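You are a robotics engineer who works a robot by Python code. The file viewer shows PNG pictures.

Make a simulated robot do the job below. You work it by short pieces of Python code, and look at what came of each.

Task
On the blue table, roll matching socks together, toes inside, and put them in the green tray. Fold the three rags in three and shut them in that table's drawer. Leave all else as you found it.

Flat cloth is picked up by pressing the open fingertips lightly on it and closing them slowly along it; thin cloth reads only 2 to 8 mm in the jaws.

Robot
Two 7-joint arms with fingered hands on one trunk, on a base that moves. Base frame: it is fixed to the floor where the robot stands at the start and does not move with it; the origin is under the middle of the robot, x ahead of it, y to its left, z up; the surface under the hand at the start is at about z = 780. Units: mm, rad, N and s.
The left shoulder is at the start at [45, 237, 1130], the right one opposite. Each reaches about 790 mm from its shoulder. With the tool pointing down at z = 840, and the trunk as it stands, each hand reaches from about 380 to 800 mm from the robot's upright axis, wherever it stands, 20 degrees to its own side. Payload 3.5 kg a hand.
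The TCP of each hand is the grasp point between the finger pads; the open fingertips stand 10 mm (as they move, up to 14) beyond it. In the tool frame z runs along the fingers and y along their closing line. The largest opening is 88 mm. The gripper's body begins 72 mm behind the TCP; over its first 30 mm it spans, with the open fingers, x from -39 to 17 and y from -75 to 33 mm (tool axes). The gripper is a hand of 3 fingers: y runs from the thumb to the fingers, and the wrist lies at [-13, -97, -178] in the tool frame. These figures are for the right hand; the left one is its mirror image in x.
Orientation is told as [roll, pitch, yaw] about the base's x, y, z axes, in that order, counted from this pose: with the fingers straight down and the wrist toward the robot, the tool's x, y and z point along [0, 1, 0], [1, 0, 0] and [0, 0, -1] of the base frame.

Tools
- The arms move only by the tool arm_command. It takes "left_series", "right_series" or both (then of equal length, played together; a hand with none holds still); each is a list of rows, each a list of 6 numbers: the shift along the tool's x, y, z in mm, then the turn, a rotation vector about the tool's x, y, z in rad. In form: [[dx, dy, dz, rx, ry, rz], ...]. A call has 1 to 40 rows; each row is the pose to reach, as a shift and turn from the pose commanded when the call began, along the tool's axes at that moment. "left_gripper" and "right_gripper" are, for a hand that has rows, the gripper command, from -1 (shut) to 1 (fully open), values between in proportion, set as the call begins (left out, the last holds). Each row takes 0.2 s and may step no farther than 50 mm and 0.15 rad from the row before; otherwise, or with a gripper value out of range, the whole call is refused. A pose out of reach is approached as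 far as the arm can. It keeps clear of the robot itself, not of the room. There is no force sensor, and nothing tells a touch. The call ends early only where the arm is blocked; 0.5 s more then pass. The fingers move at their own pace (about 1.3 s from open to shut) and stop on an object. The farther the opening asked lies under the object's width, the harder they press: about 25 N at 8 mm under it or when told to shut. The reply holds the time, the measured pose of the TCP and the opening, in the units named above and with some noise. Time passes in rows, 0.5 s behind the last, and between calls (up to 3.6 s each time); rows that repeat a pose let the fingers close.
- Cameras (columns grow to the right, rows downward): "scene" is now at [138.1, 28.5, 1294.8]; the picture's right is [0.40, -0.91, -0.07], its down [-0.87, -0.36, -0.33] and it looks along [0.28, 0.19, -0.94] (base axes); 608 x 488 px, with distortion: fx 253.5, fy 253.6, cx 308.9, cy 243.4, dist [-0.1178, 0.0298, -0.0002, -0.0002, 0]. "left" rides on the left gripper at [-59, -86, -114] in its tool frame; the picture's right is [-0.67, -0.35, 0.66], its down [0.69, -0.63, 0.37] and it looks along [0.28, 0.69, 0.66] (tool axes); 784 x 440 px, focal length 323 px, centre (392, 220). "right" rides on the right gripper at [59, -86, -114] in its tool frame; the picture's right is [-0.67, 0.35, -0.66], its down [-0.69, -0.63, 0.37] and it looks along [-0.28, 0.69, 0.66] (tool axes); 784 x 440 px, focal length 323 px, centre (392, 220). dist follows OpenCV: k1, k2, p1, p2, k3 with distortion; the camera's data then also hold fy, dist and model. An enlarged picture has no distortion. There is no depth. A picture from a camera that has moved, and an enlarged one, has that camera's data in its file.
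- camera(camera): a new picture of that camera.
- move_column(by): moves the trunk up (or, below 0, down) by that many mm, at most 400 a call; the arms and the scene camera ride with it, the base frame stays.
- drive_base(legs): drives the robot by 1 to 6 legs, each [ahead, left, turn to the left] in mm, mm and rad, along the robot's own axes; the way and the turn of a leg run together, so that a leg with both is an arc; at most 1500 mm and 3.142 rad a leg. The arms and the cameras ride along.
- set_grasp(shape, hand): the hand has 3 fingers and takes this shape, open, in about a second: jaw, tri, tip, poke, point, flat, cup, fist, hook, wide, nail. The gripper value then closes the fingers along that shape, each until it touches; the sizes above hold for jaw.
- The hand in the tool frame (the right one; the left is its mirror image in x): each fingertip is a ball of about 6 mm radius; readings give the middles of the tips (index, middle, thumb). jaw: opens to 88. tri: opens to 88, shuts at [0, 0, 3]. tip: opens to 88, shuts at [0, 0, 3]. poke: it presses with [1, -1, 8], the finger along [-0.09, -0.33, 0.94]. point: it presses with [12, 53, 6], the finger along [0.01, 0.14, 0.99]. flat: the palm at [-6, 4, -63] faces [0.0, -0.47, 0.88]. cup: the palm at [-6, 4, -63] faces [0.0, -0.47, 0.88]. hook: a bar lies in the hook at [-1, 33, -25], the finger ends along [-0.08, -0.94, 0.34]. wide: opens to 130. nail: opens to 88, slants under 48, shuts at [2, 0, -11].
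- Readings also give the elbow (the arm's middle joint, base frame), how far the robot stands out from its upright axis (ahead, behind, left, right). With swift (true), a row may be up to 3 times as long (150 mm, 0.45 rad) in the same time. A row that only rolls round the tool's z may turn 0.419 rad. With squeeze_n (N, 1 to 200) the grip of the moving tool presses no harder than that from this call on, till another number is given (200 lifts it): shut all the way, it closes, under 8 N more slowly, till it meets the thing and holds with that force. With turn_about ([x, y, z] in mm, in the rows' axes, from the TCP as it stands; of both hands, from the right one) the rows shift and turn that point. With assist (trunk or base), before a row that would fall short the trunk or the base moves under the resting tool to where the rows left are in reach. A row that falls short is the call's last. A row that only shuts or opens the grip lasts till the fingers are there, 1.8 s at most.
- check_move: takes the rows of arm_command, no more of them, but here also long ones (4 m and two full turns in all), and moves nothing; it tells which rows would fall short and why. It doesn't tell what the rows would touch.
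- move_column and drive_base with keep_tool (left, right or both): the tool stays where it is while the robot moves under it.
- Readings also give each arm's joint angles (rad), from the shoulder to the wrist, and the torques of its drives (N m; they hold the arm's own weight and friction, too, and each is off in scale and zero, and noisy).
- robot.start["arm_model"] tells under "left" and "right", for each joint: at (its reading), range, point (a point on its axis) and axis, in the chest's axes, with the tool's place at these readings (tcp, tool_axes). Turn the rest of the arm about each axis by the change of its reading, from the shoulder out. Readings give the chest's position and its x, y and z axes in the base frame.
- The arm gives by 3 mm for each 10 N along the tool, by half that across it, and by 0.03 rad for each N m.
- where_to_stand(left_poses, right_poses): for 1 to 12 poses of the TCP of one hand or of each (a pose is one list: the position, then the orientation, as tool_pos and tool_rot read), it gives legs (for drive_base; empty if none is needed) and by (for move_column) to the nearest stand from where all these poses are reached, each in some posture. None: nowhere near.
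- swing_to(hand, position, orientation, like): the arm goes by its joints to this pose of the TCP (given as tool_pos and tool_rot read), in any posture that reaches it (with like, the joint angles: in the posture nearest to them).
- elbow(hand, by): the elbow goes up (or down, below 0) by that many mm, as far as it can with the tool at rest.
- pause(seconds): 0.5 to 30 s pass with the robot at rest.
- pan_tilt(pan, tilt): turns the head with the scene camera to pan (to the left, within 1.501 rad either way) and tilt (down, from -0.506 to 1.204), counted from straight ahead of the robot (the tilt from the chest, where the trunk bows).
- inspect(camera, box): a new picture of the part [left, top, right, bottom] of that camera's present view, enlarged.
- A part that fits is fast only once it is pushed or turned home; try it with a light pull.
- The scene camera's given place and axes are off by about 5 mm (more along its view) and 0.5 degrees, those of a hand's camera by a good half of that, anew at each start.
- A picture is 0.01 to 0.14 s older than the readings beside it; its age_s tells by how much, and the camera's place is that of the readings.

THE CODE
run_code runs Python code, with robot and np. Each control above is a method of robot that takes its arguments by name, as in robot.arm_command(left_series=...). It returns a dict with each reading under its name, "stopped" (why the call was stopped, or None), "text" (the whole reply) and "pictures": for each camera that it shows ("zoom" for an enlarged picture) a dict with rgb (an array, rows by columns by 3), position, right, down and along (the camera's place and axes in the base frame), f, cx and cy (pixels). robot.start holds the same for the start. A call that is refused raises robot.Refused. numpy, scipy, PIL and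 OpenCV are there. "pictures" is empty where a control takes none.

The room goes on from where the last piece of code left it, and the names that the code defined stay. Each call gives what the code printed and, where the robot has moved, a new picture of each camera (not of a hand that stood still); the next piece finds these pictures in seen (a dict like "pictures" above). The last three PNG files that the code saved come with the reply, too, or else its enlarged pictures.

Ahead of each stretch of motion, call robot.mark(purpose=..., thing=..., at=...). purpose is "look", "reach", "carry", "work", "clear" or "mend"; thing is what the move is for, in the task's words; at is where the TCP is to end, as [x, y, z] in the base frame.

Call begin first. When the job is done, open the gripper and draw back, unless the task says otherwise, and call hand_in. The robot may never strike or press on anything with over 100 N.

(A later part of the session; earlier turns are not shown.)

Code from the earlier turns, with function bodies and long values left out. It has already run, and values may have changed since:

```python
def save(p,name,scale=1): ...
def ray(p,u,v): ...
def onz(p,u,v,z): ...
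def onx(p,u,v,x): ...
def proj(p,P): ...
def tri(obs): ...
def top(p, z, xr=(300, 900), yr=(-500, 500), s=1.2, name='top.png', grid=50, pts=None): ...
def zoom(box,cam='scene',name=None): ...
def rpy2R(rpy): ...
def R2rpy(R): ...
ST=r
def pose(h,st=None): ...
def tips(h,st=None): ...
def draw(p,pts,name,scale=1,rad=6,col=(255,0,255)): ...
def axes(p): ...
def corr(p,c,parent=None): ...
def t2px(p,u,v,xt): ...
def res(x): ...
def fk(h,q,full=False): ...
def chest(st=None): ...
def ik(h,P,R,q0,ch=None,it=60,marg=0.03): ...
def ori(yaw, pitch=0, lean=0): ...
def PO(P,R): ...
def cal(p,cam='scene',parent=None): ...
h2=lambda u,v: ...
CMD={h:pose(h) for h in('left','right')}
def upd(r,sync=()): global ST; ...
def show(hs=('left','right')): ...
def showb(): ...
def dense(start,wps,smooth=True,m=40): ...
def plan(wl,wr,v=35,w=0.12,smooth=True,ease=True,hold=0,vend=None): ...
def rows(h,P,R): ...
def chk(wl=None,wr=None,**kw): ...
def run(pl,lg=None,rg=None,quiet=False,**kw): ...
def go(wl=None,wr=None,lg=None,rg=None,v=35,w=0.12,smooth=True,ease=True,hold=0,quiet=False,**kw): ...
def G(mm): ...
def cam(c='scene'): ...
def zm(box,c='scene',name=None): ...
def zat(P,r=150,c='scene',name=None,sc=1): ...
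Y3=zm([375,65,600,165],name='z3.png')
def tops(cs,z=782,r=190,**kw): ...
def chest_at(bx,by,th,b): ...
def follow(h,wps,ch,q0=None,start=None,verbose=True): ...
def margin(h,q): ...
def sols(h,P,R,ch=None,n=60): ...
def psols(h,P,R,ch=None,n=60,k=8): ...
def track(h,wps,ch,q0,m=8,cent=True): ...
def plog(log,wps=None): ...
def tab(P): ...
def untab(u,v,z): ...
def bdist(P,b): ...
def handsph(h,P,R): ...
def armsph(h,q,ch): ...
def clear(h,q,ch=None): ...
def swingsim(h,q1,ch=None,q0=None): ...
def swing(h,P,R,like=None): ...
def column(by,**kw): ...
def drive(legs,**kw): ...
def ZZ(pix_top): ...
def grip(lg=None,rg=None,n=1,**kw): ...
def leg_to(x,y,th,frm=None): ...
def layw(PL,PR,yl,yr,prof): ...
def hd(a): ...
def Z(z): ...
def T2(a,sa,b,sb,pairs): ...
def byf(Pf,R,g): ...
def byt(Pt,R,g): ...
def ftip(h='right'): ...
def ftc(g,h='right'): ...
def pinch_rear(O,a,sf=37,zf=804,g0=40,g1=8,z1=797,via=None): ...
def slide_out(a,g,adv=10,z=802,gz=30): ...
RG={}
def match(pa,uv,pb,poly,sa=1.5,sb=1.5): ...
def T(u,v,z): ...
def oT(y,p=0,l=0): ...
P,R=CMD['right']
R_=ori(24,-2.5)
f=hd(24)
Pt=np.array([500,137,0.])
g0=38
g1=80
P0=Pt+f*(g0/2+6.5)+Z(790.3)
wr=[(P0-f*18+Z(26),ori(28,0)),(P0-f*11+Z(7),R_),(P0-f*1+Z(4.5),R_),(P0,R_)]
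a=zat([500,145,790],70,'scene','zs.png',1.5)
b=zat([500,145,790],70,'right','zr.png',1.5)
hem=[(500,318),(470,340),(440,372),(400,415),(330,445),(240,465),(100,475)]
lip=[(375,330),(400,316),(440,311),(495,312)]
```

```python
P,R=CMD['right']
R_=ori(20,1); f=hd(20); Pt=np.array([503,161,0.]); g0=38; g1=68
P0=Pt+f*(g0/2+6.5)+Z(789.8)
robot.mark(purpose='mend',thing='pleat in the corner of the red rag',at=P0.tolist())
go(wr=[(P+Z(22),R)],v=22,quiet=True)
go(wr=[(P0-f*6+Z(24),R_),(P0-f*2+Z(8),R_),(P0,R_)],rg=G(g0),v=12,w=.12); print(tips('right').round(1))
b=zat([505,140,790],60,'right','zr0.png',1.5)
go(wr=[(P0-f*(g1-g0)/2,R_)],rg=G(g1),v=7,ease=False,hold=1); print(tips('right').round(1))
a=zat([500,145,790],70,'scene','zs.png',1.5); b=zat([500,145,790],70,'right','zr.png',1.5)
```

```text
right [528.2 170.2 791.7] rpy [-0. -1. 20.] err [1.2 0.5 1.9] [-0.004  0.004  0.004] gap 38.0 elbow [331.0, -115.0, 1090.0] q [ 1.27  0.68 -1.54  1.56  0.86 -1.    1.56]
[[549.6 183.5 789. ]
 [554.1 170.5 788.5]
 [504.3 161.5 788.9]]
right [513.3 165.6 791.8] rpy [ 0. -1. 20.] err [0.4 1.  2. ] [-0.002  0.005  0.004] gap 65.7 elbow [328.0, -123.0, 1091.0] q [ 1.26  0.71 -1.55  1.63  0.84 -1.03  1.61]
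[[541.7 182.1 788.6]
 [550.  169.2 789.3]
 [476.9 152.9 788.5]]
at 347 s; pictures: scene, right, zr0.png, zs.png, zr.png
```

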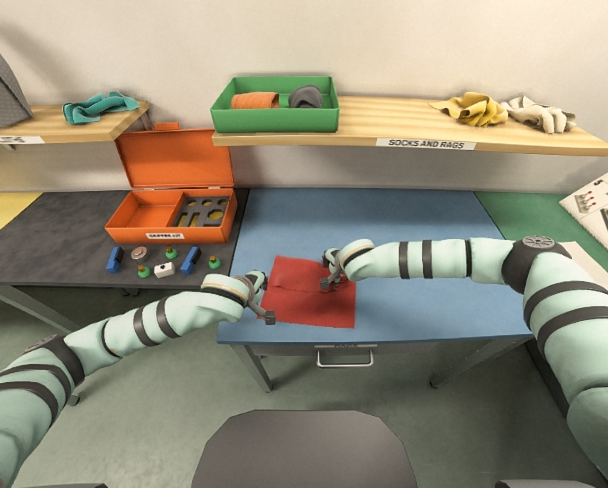

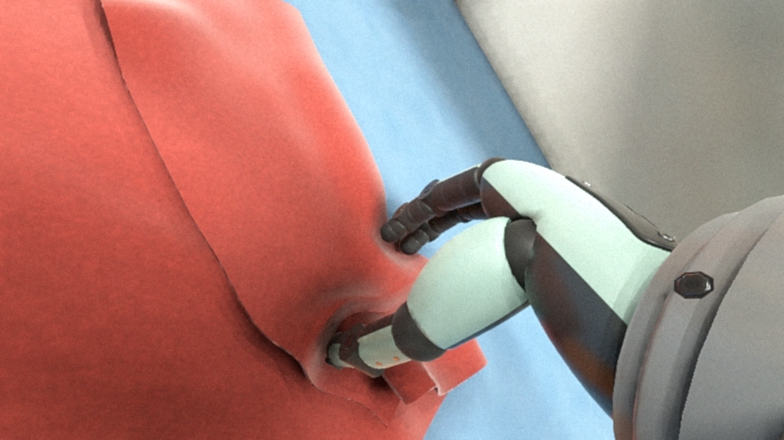

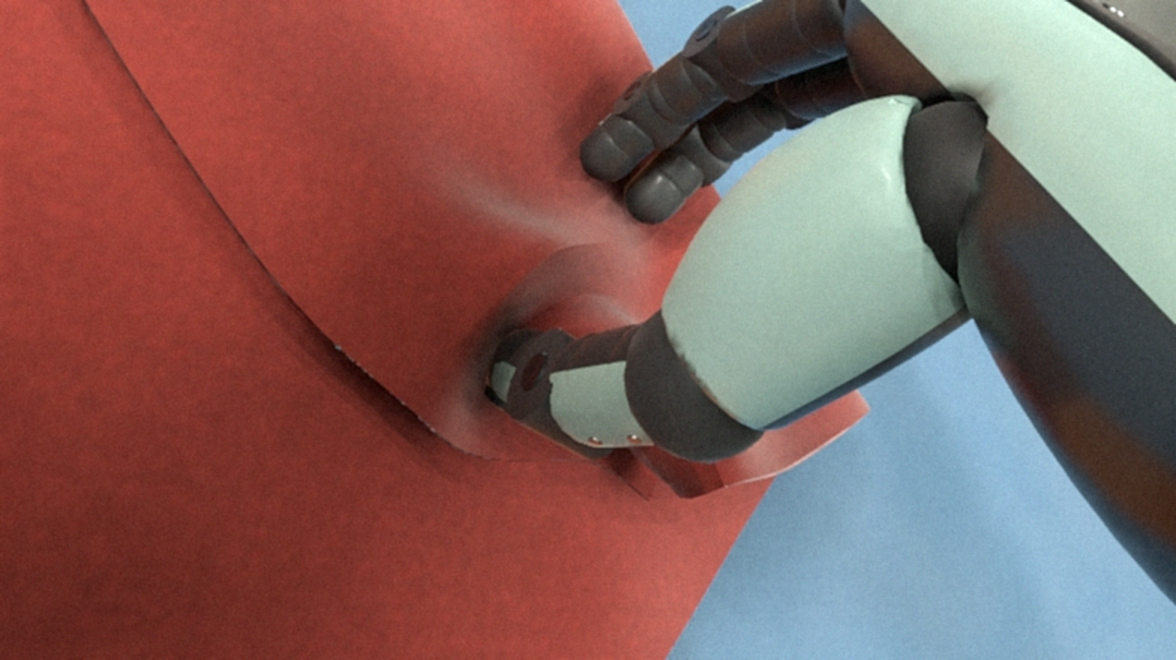

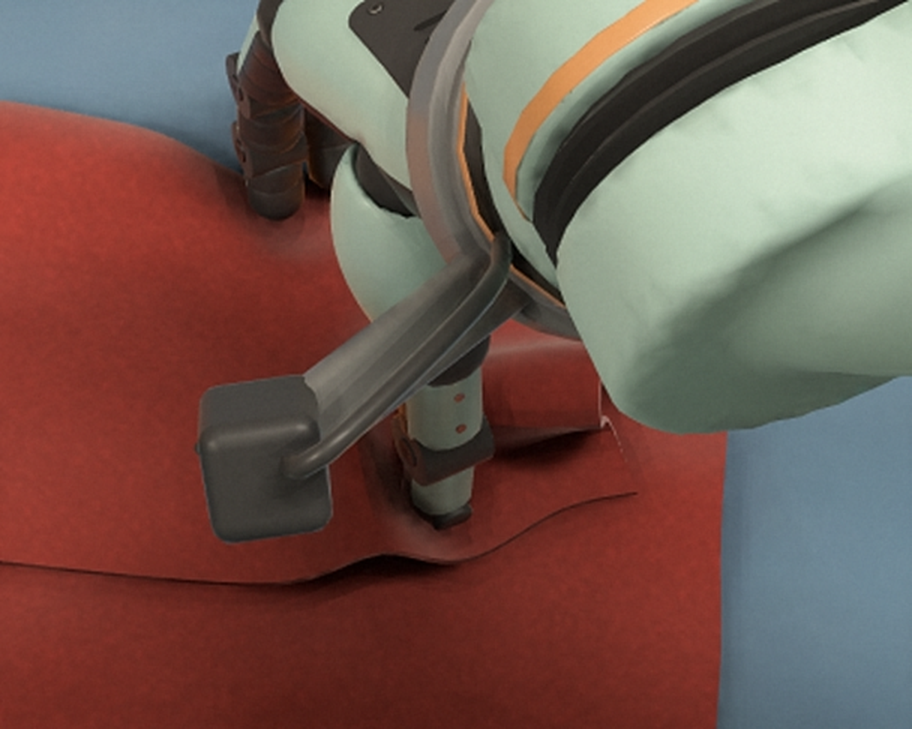

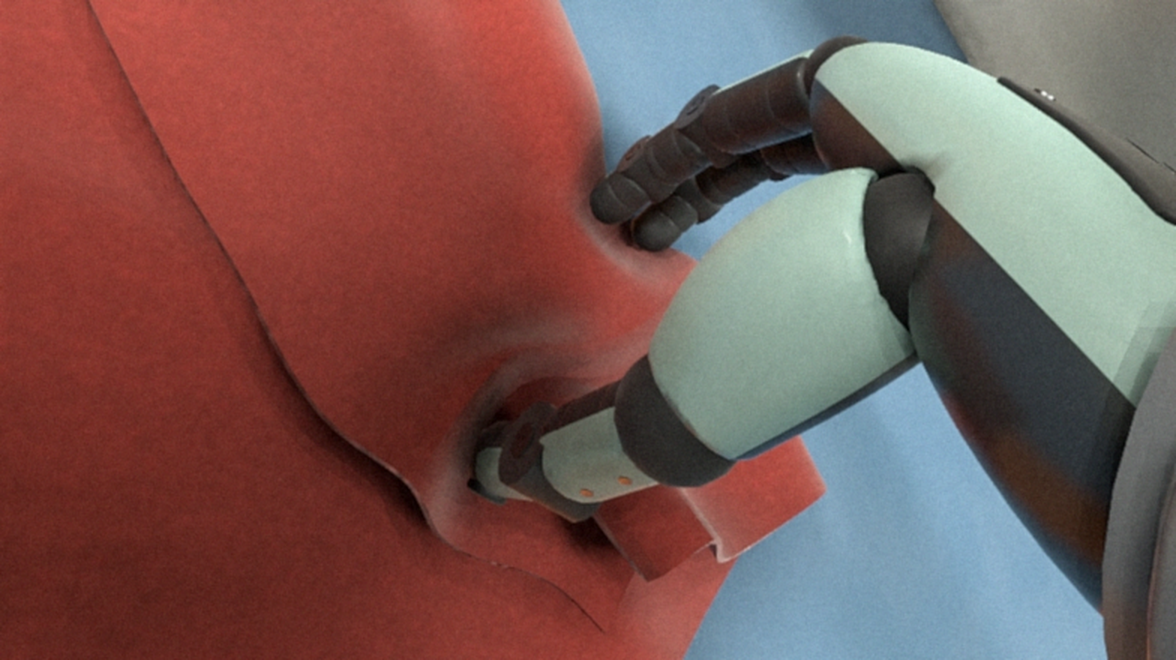

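```python
P,R=CMD['right']
robot.mark(purpose='mend',thing='pleat in the corner of the red rag',at=[470,105,835])
go(wr=[(P+Z(24),R),(np.array([470,100,838.]),ori(35,2))],v=22)
a=zat([495,140,790],70,'scene','zs.png',1.5); b=zat([495,140,790],70,'right','zr.png',1.5)
top([cam(),zat([470,240,782],170)],784,xr=(300,680),yr=(60,460),s=2.2,grid=20,name='top.png');
```

```text
right [471.2  99.5 836.8] rpy [ 0. -2. 35.] err [ 1.2 -0.5 -1.2] [0.002 0.001 0.003] gap 70.0 elbow [293.0, -207.0, 1144.0] q [ 1.29  1.05 -1.6   1.96  0.82 -0.79  1.32]
at 348 s; pictures: scene, right, zs.png, zr.png, top.png
```

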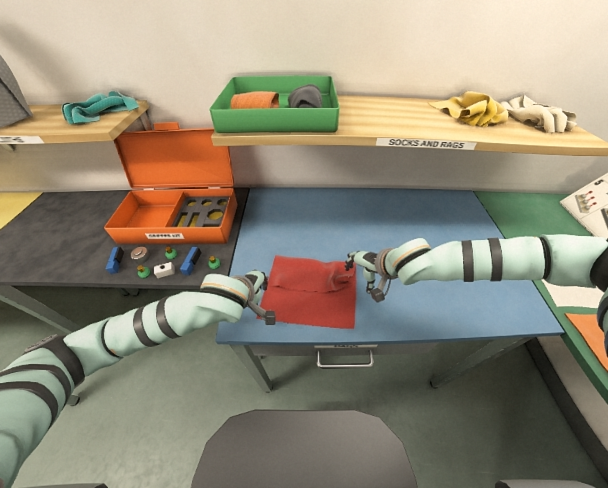

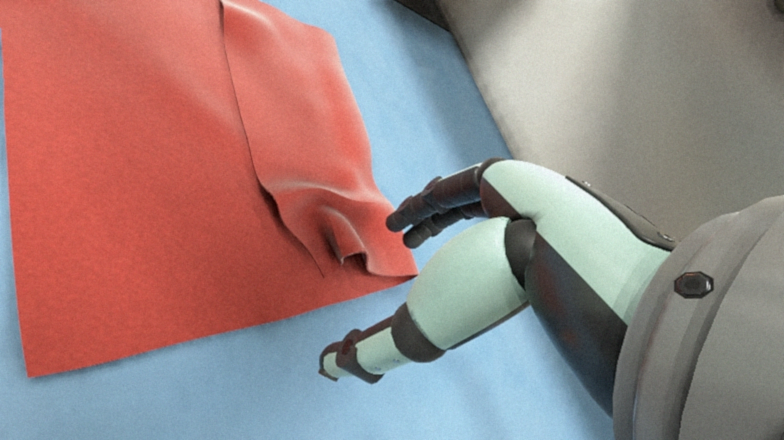

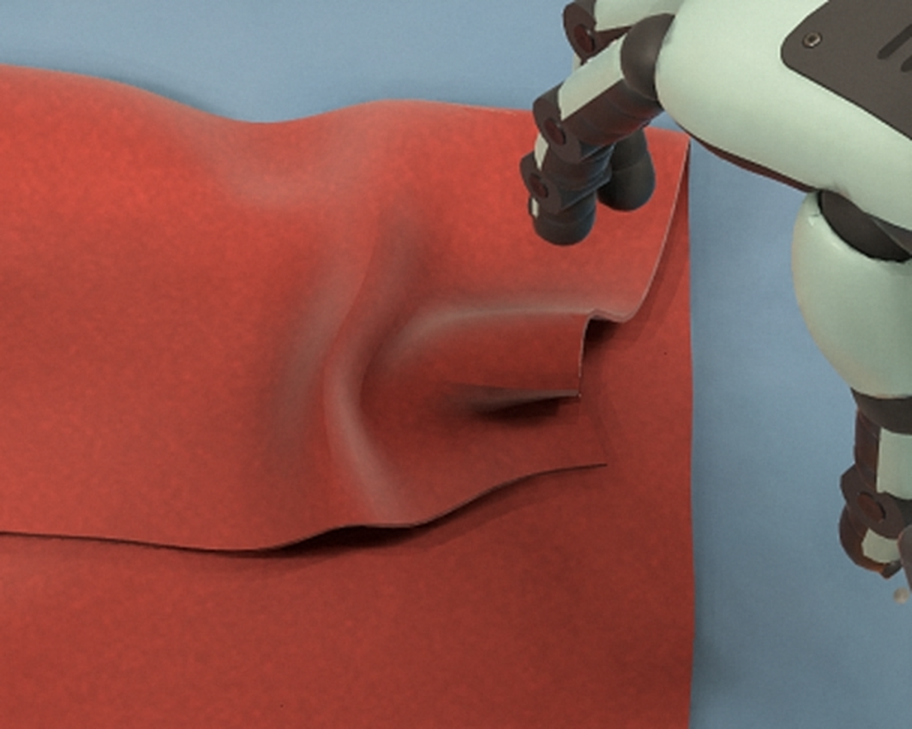

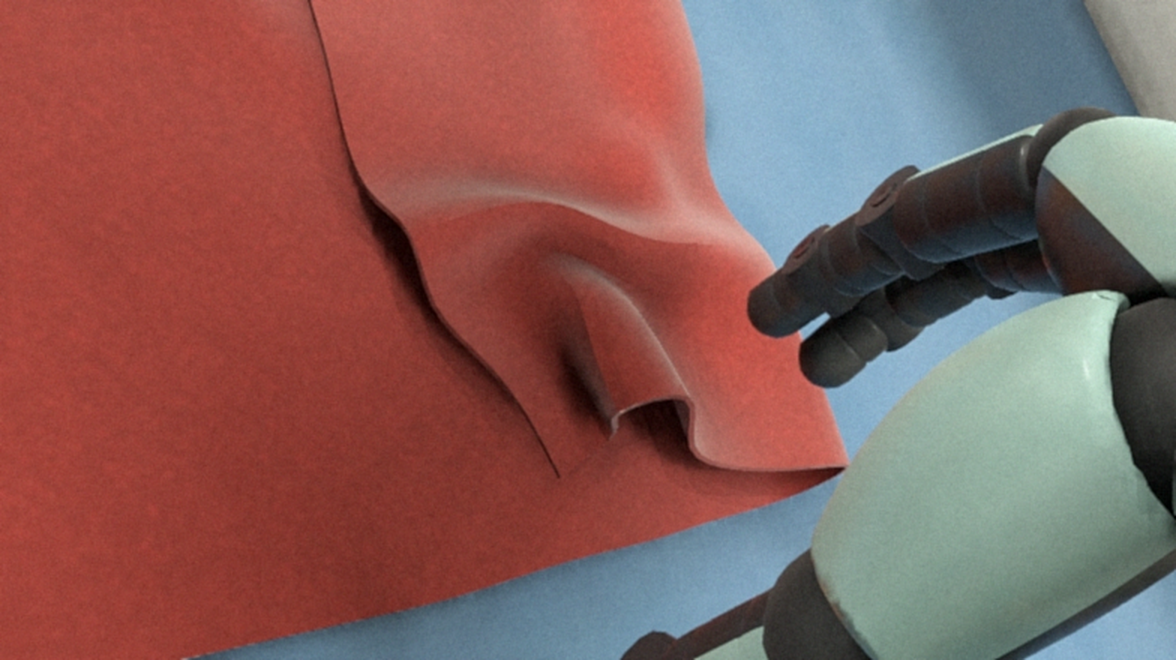

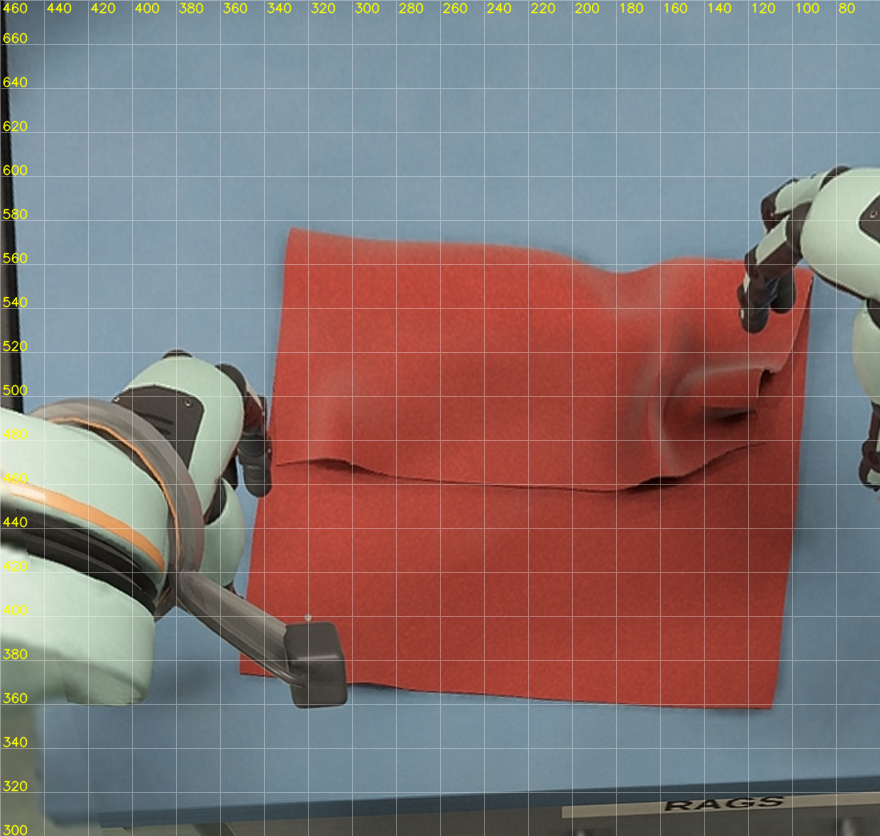

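```python
R_=ori(14,-0.3); f=hd(14); Pt=np.array([482,121,0.]); g0=38; g1=68
P0=Pt+f*(g0/2+6.5)+Z(789.8)
robot.mark(purpose='mend',thing='pleat in the corner of the red rag',at=P0.tolist())
go(wr=[(P0-f*8+Z(26),R_),(P0-f*2+Z(8),R_),(P0,R_)],rg=G(g0),v=16,w=.12); print(tips('right').round(1))
go(wr=[(P0-f*(g1-g0)/2,R_)],rg=G(g1),v=7,ease=False,hold=1); print(tips('right').round(1))
a=zat([490,135,790],70,'scene','zs.png',1.5); b=zat([490,135,790],70,'right','zr.png',1.5)
```

```text
right [507.9 127.4 791.6] rpy [-0.  0. 14.] err [1.2 0.2 1.8] [-0.003 -0.004  0.004] gap 38.0 elbow [317.0, -150.0, 1091.0] q [ 1.22  0.79 -1.53  1.71  0.84 -1.1   1.69]
[[528.7 138.1 788. ]
 [533.4 125.  788.5]
 [483.2 120.7 789.3]]
right [495.  124.  792.5] rpy [-0. -0. 14.] err [2.8 0.5 2.7] [-0.002 -0.009  0.004] gap 44.2 elbow [314.0, -157.0, 1093.0] q [ 1.22  0.82 -1.54  1.77  0.81 -1.13  1.75]
[[522.5 136.3 788.2]
 [528.6 123.5 790.3]
 [477.8 119.7 789. ]]
at 352 s; pictures: scene, right, zs.png, zr.png
```

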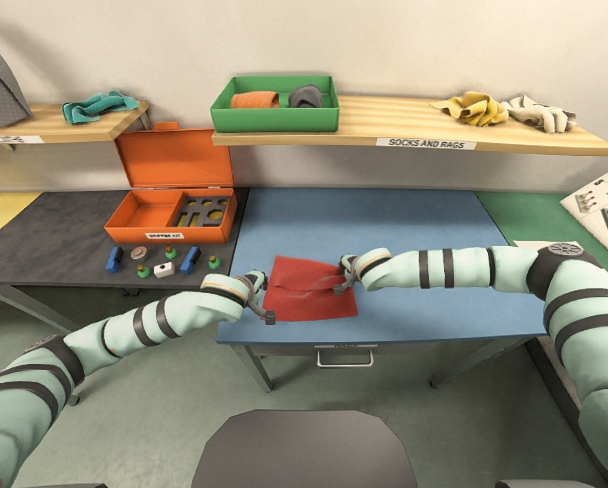

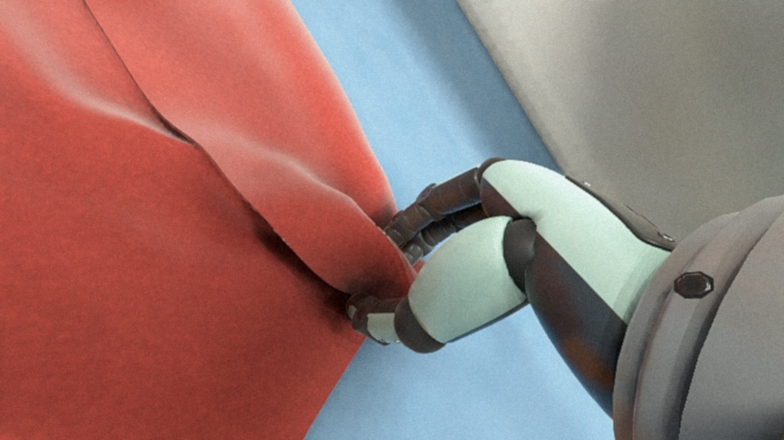

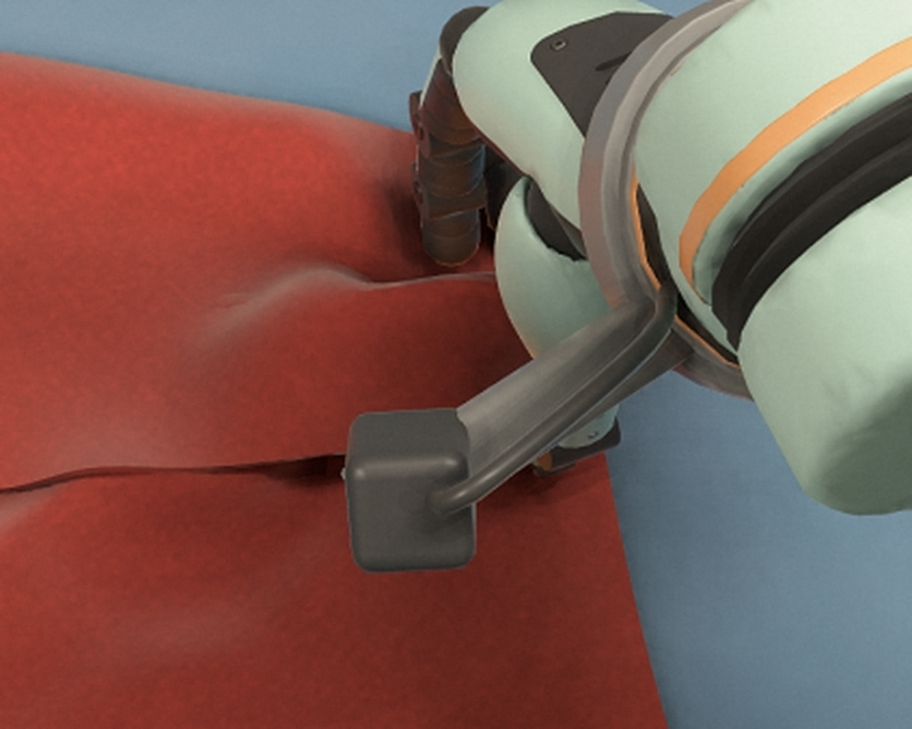

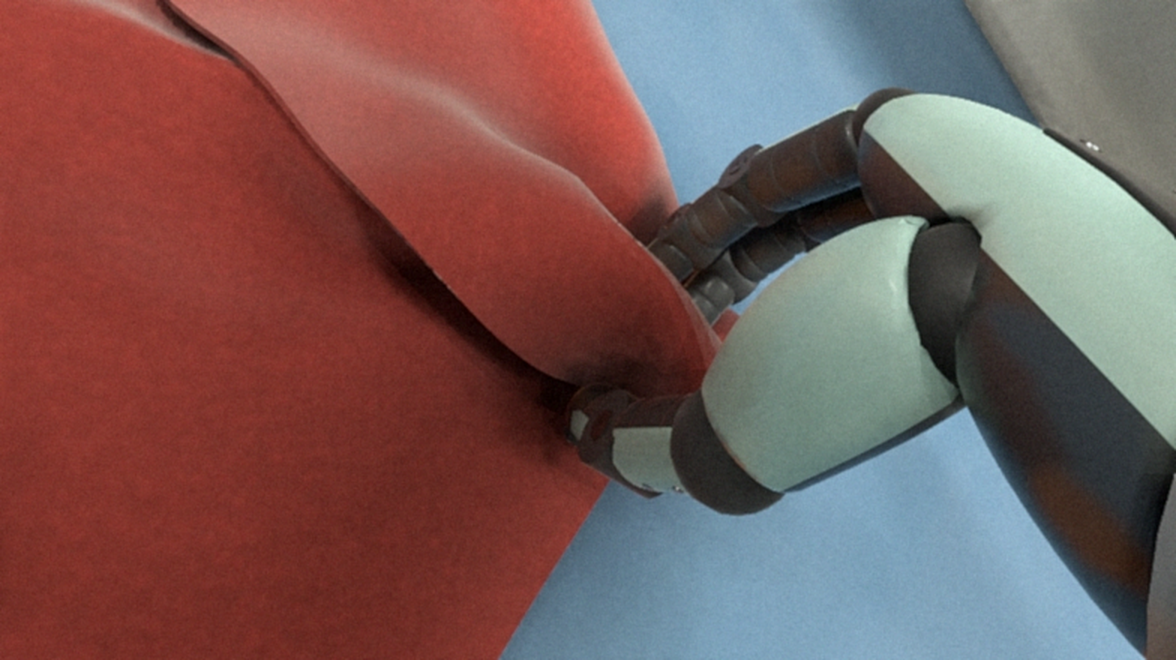

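```python
top([cam(),zat([470,240,782],170)],784,xr=(300,680),yr=(60,460),s=2.2,grid=20,name='top.png');
c=zat([490,150,790],110,'left','zl.png',1.5); b=zat([490,135,790],130,'right','zr.png',1.5)
print({k:v for k,v in ST.items() if 'right' in k})
```

```text
{'right_tool_pos': [495.0, 124.0, 792.5], 'right_tool_rot': [-0.004, -0.003, 0.248], 'right_finger_gap': 44.2, 'right_shape': 'jaw', 'right_fingertips': [[5.2, 29.7, 4.4], [-8.7, 32.4, 2.3], [0.1, -17.7, 3.4]], 'right_joint angles': [1.215, 0.82, -1.543, 1.772, 0.81, -1.129, 1.747], 'right_joint torques': [8.58, 4.58, 1.78, 1.6, 0.49, 0.04, 0.12], 'right_elbow': [314.0, -157.0, 1093.0], "right joints allow a turn about the tool's z of": [1.222, -0.698]}
at 352 s; pictures: top.png, zl.png, zr.png
```

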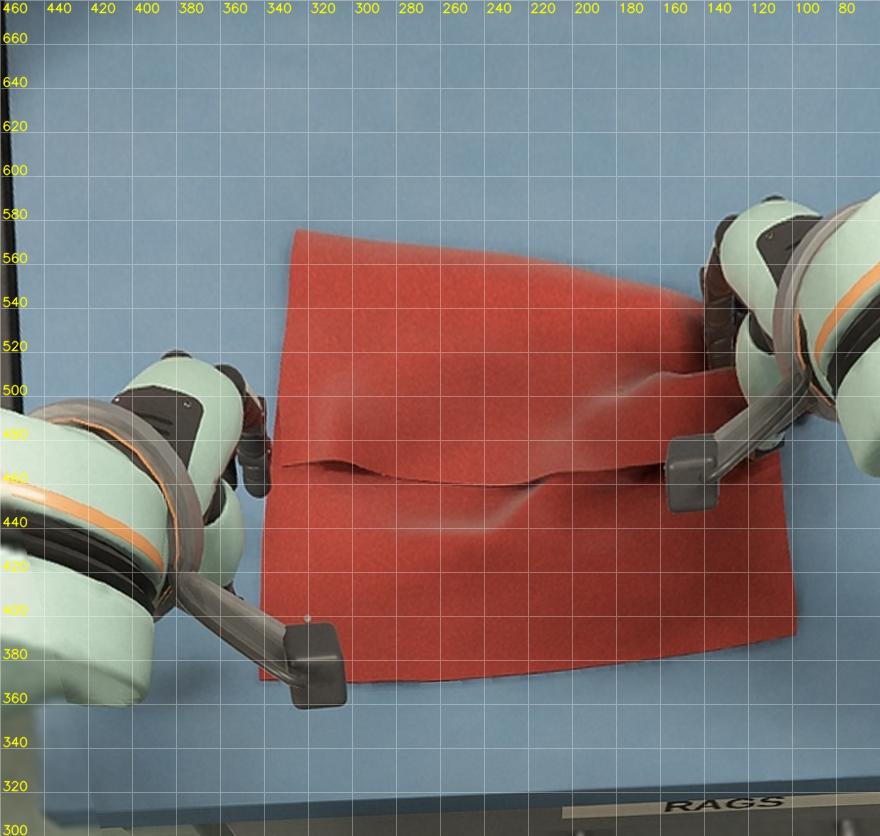

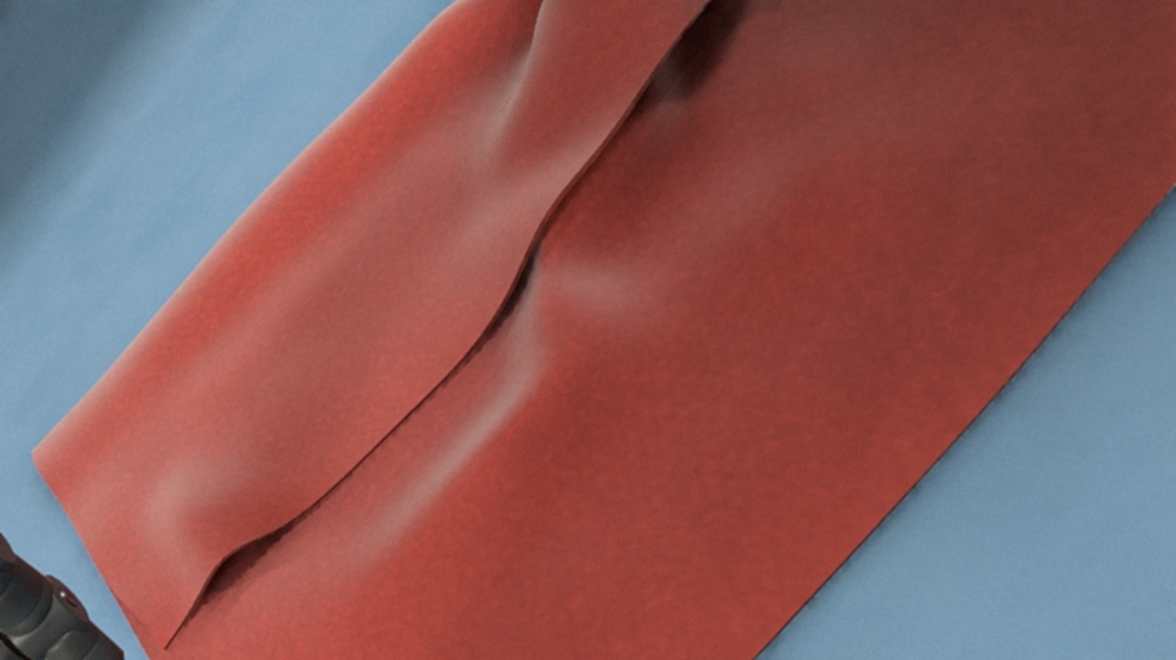

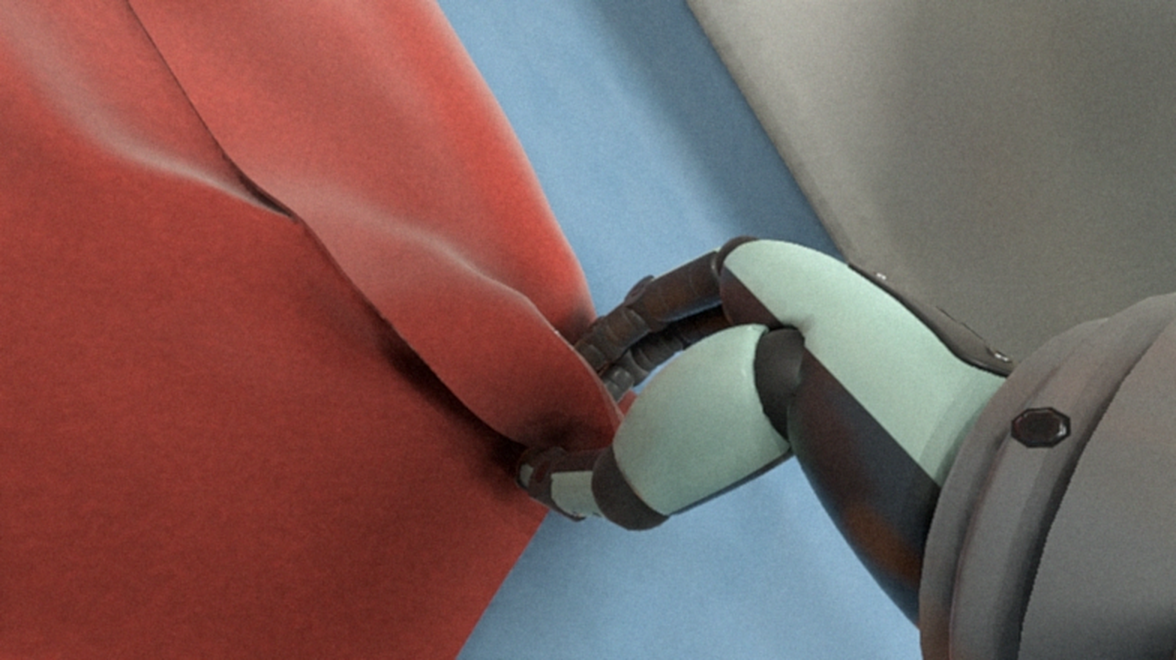

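```python
P,R=CMD['right']
robot.mark(purpose='mend',thing='ridge in the red rag',at=[440,110,845])
go(wr=[(P+Z(12),R),(P+Z(42)+[-8,-4,0],R),(np.array([440,108,848.]),ori(8,2))],rg=G(60),v=18)
a=zat([480,150,790],90,'scene','zs.png',1.5); b=zat([480,150,790],110,'right','zr.png',1.5)
top([cam(),zat([470,240,782],170)],784,xr=(300,680),yr=(60,460),s=2.2,grid=20,name='top.png');
```

```text
right [441.  108.3 846.3] rpy [ 0. -2.  8.] err [ 1.   0.3 -1.7] [0.005 0.003 0.001] gap 61.4 elbow [302.0, -188.0, 1117.0] q [ 1.23  0.95 -1.52  2.12  0.88 -1.46  2.05]
at 354 s; pictures: scene, right, zs.png, zr.png, top.png
```

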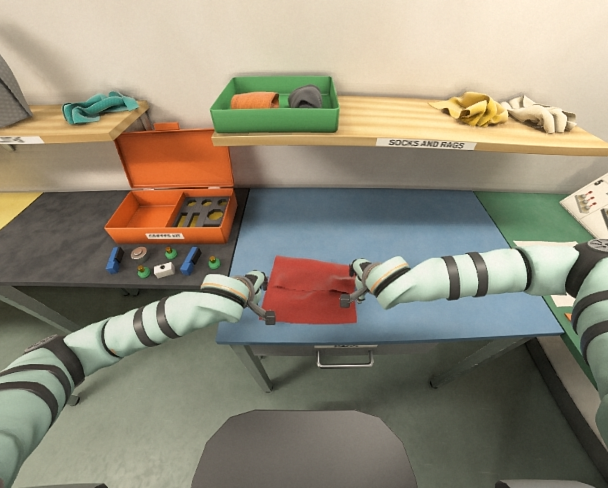

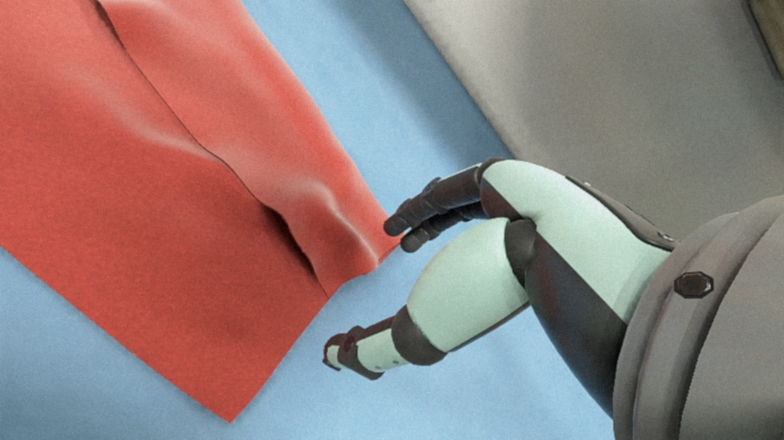

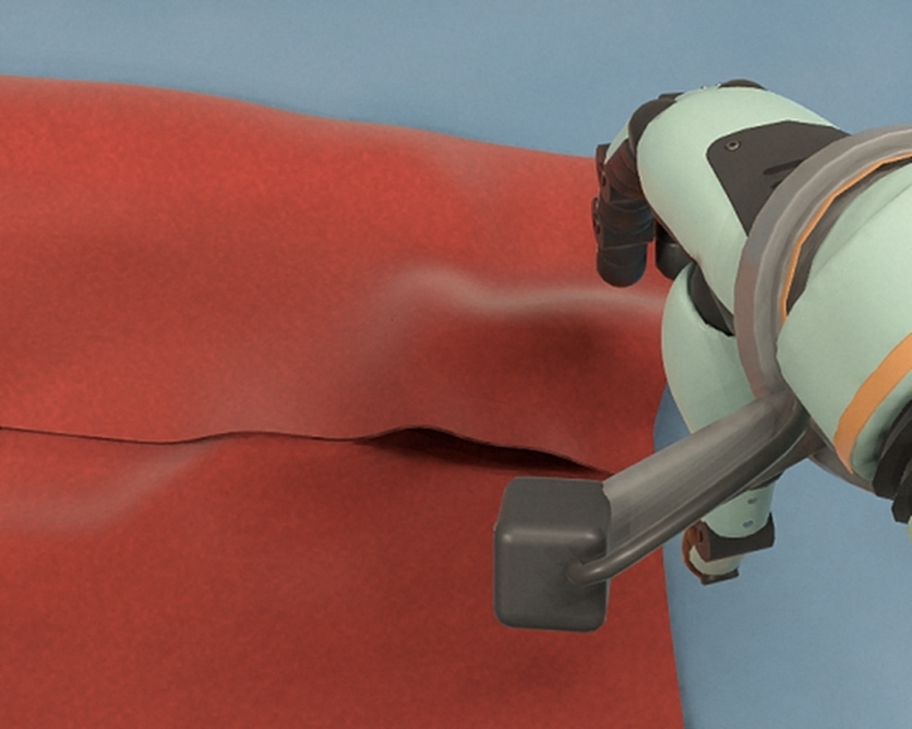

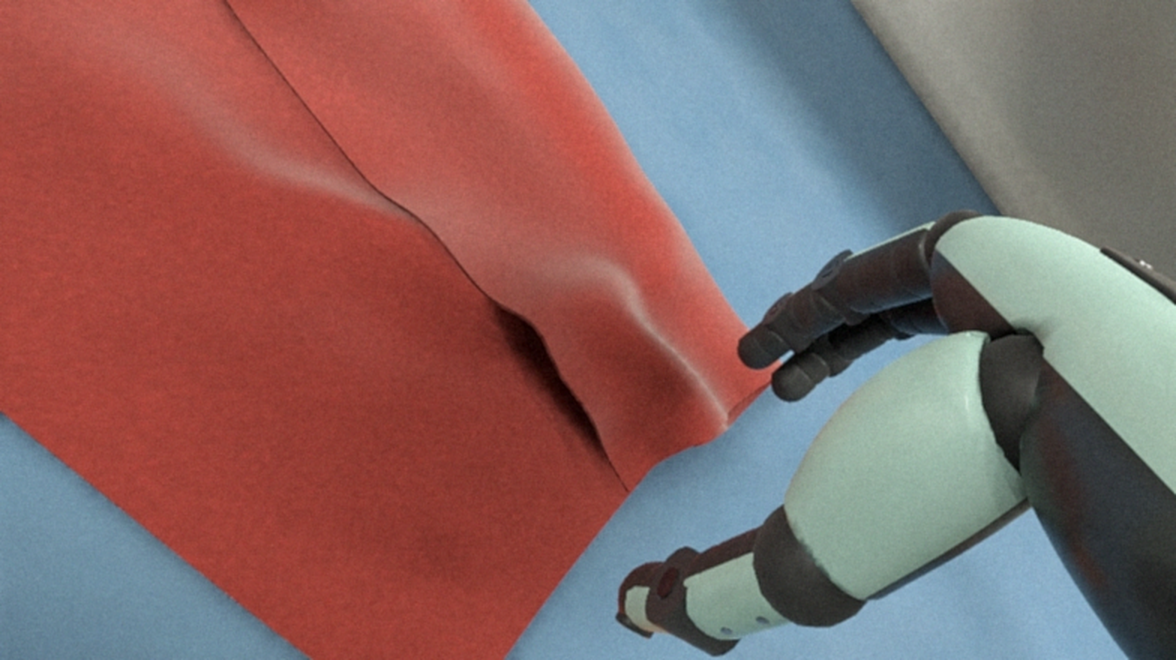

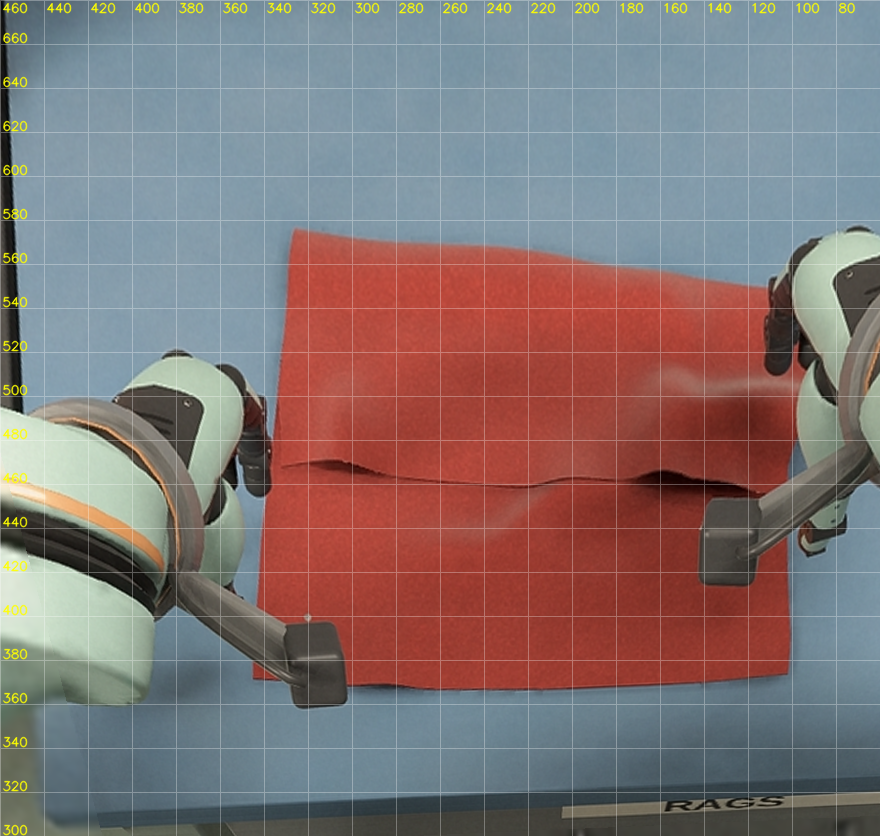

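```python
ya=zat([810,-200,1140],110,'scene','ya.png',1.5)
print(RG.keys(), type(Y3))
save(RG['yel_s'],'yb.png',1.5); save(RG['yel_r'],'yc.png',1.5)
for k in ('yel_s','yel_r','wh_s'): print(k,RG[k]['position'])
```

```text
dict_keys(['red_s', 'yel_s', 'wh_s', 'red_r', 'yel_r', 'all_r']) <class 'dict'>
yel_s [ 112.951  113.363 1538.108]
yel_r [ 566.723  -75.08  1359.297]
wh_s [ 112.951  113.363 1538.108]
at 354 s; pictures: ya.png, yb.png, yc.png
```

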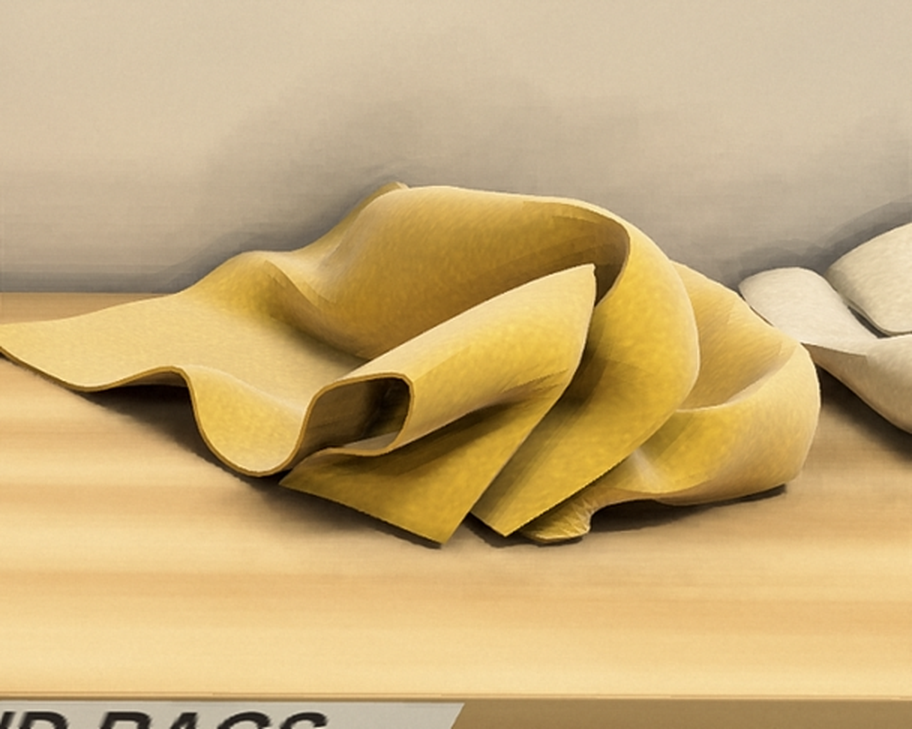

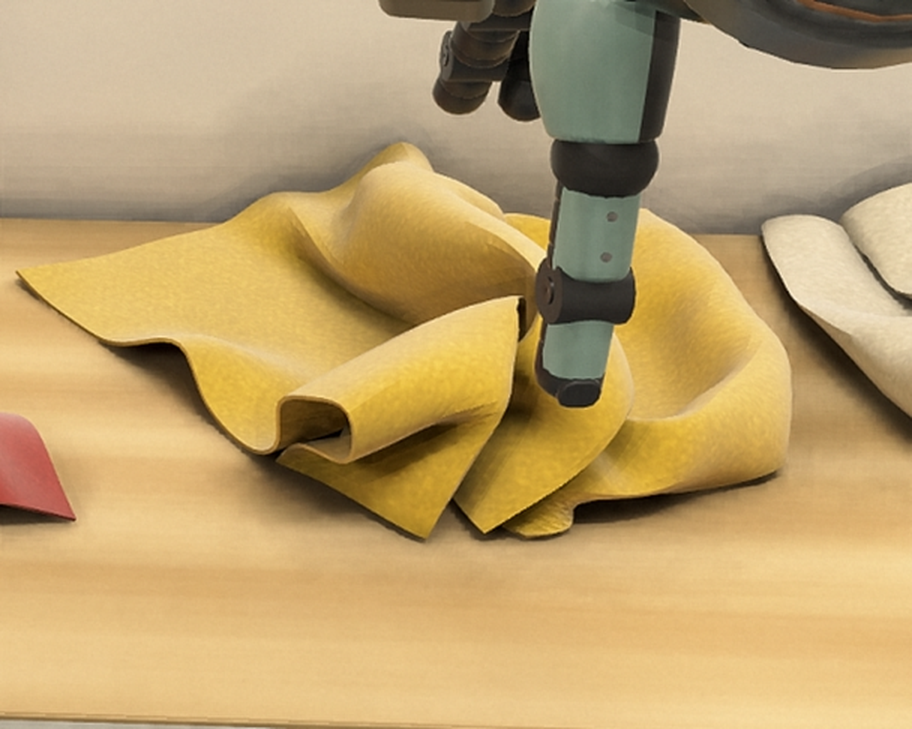

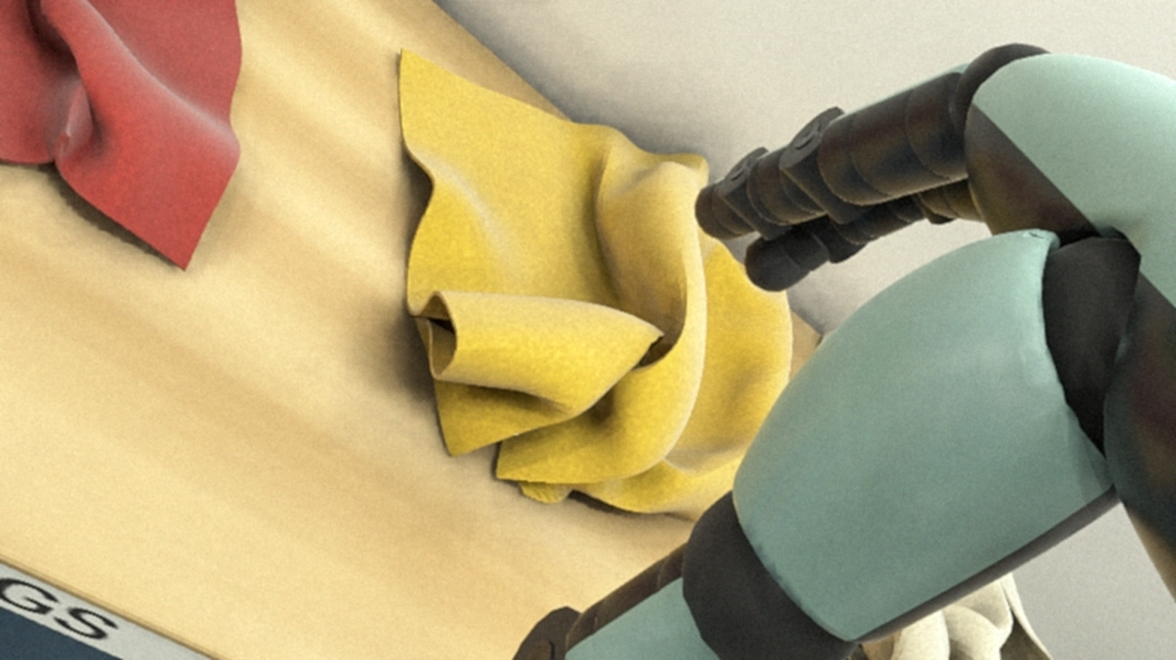

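```python
yb,yc=RG['yel_s'],RG['yel_r']
def t3(*o): return tri([(p,u/1.5,v/1.5) for p,u,v in o])
print('mouth top front',t3((ya,408,378),(yb,347,405),(yc,452,312)))
print('mouth top back',t3((ya,318,395),(yb,282,400),(yc,437,293)))
print('mouth low front',t3((ya,395,450),(yb,350,460),(yc,445,377)))
print('tip',t3((ya,593,265),(yb,520,297),(yc,662,335)))
print('corner',t3((ya,443,544),(yb,425,540),(yc,451,456)))
print('fold',t3((ya,280,485),(yb,277,461),(yc,415,320)))
print('trough',t3((ya,255,474),(yb,262,452),(yc,409,290)))
print('big fold',t3((ya,628,245),(yc,697,310)))
P=np.array([778,-172,1150.])
for st in [(55,-30,0.047),(60,-50,0.15),(45,-30,0.047)]:
  for b in (118,160):
    ch=chest_at(*st,b); l=track('right',[(np.array([600,-200,1260.]),ori(20,15)),(P+Z(70),ori(20,15)),(P,ori(20,15))],ch,[1.7,1.08,-0.88,1.68,2.14,-1.62,0.84],m=10)
    print(st,b,[(round(x[0]),round(x[2],2)) for x in l],l[-1][3].round(2),clear('right',l[-1][3],ch))
```

```text
mouth top front (array([ 759.4, -156. , 1157.9]), [3.8, 3.2, 7.0])
mouth top back (array([ 777.7, -149.1, 1146.1]), [0.8, 0.2, 1.0])
mouth low front (array([ 758.4, -164. , 1139.9]), [1.2, 0.9, 0.8])
tip (array([ 799.9, -215.9, 1170.6]), [0.8, 0.5, 0.9])
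corner (array([ 752.8, -185.3, 1119. ]), [1.0, 0.6, 1.3])
fold (array([ 788.4, -155.8, 1119.5]), [1.0, 0.3, 1.3])
trough (array([ 795.8, -151.5, 1119.3]), [1.1, 2.7, 3.8])
big fold (array([ 822.4, -232.3, 1169.8]), [4.3, 4.3])
(55, -30, 0.047) 118 [(0, 0.67), (0, 0.77), (0, 0.85)] [ 1.37  0.66 -0.95  0.88  1.45 -0.98  0.46] {'table': 362, 'shelf': 22, 'tray': 304, 'wall': 116, 'obox': 641}
(55, -30, 0.047) 160 [(0, 0.69), (0, 0.59), (0, 0.61)] [ 1.3   0.52 -0.95  0.65  1.46 -0.85  0.26] {'table': 362, 'shelf': 22, 'tray': 304, 'wall': 116, 'obox': 641}
(60, -50, 0.15) 118 [(0, 0.55), (0, 1.02), (0, 1.08)] [ 1.31  0.84 -0.98  1.12  1.38 -1.02  0.68] {'table': 362, 'shelf': 22, 'tray': 304, 'wall': 116, 'obox': 641}
(60, -50, 0.15) 160 [(0, 0.57), (0, 0.91), (0, 0.93)] [ 1.22  0.73 -1.01  0.96  1.35 -0.89  0.56] {'table': 362, 'shelf': 22, 'tray': 304, 'wall': 116, 'obox': 641}
(45, -30, 0.047) 118 [(0, 0.71), (0, 0.65), (0, 0.74)] [ 1.4   0.61 -0.94  0.77  1.47 -0.97  0.38] {'table': 362, 'shelf': 22, 'tray': 304, 'wall': 116, 'obox': 641}
(45, -30, 0.047) 160 [(0, 0.74), (0, 0.4), (0, 0.43)] [ 1.34  0.44 -0.92  0.46  1.52 -0.83  0.11] {'table': 362, 'shelf': 22, 'tray': 304, 'wall': 116, 'obox': 641}
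at 354 s; pictures: none, as the robot has not moved
```

```python
robot.mark(purpose='reach',thing='yellow rag',at=[776,-170,1150])
column(72)
drive([leg_to(42,-52,0.047)])
RY=ori(27,10); PY=np.array([776,-170,1147.])
wr=[(np.array([520,-185,1080.]),ori(14,8)),(np.array([590,-200,1225.]),ori(22,14)),(np.array([720,-190,1235.]),ori(27,14)),(PY-RY[:,2]*48,RY)]
wl=[(np.array([455,110,960.]),ori(-25,2,8)),(np.array([450,120,1020.]),ori(-45,0,18)),(np.array([450,110,1060.]),ori(-62,0,26)),(np.array([450,100,1075.]),ori(-72,0,30))]
t=chk(wl,wr,v=40)
if 'short' not in t:
    go(wl,wr,lg=G(40),rg=G(42),v=40)
    b=zat(PY,70,'right','zr.png',1.5); a=zat(PY,90,'scene','zs.png',1.5)
```

```text
base [-15.2, 209.0, 0.049] chest [-31.7, 210.4, 1243.3] 3.0 travel [-319.0, 136.0] out [510.0, 260.0, 400.0, 480.0] head [0.0, 0.749] t 355.4
left [405.2 340.2 905.2] rpy [ 0. -2. -5.] err [0. 0. 0.] [0. 0. 0.] gap 43.6 elbow [110.0, 550.0, 978.0] q [ 0.35  0.39 -0.58  2.06  0.67 -1.8   1.21]
right [441.2 107.  918. ] rpy [ 0. -2.  8.] err [0. 0. 0.] [0. 0. 0.] gap 61.4 elbow [231.0, -186.0, 1086.0] q [ 0.74  0.78 -0.98  2.03  0.87 -1.63  1.66]
base [38.6, -41.4, 0.05] chest [26.5, -44.8, 1243.2] 3.0 travel [-318.0, 136.0] out [510.0, 250.0, 400.0, 480.0] head [0.0, 0.749] t 357.9
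left [463.1  84.7 905.8] rpy [ 0. -2. -5.] err [0. 0. 0.] [0. 0. 0.] gap 43.6 elbow [168.0, 295.0, 978.0] q [ 0.35  0.39 -0.58  2.06  0.67 -1.8   1.21]
right [ 498.4 -147.8  918.2] rpy [ 0. -2.  8.] err [0. 0. 0.] [0. 0. 0.] gap 61.4 elbow [288.0, -441.0, 1086.0] q [ 0.74  0.78 -0.98  2.03  0.87 -1.63  1.66]
15 rows: every row is in reach
left fingertips at the last pose, as now bent (base frame): [[456.0, 72.0, 1070.0], [469.0, 77.0, 1076.0], [442.0, 128.0, 1073.0]]
right fingertips at the last pose, as now bent (base frame): [[799.0, -152.0, 1196.0], [805.0, -165.0, 1196.0], [737.0, -189.0, 1185.0]]
left [ 450.5   99.9 1074.1] rpy [ 30.  -0. -72.] err [ 0.5 -0.1 -0.9] [-0.002  0.001 -0.   ] gap 40.3 elbow [236.0, 381.0, 1077.0] q [ 0.65  0.75 -0.41  2.35  1.43 -1.78  0.23]
right [ 769.2 -173.  1193.9] rpy [  0. -10.  27.] err [ 0.6  0.8 -0.4] [ 0. -0. -0.] gap 41.6 elbow [394.9, -316.0, 1268.0] q [ 1.52  0.55 -0.62  0.68  1.49 -1.31  0.26]
at 362 s; pictures: scene, right, left, zr.png, zs.png
```

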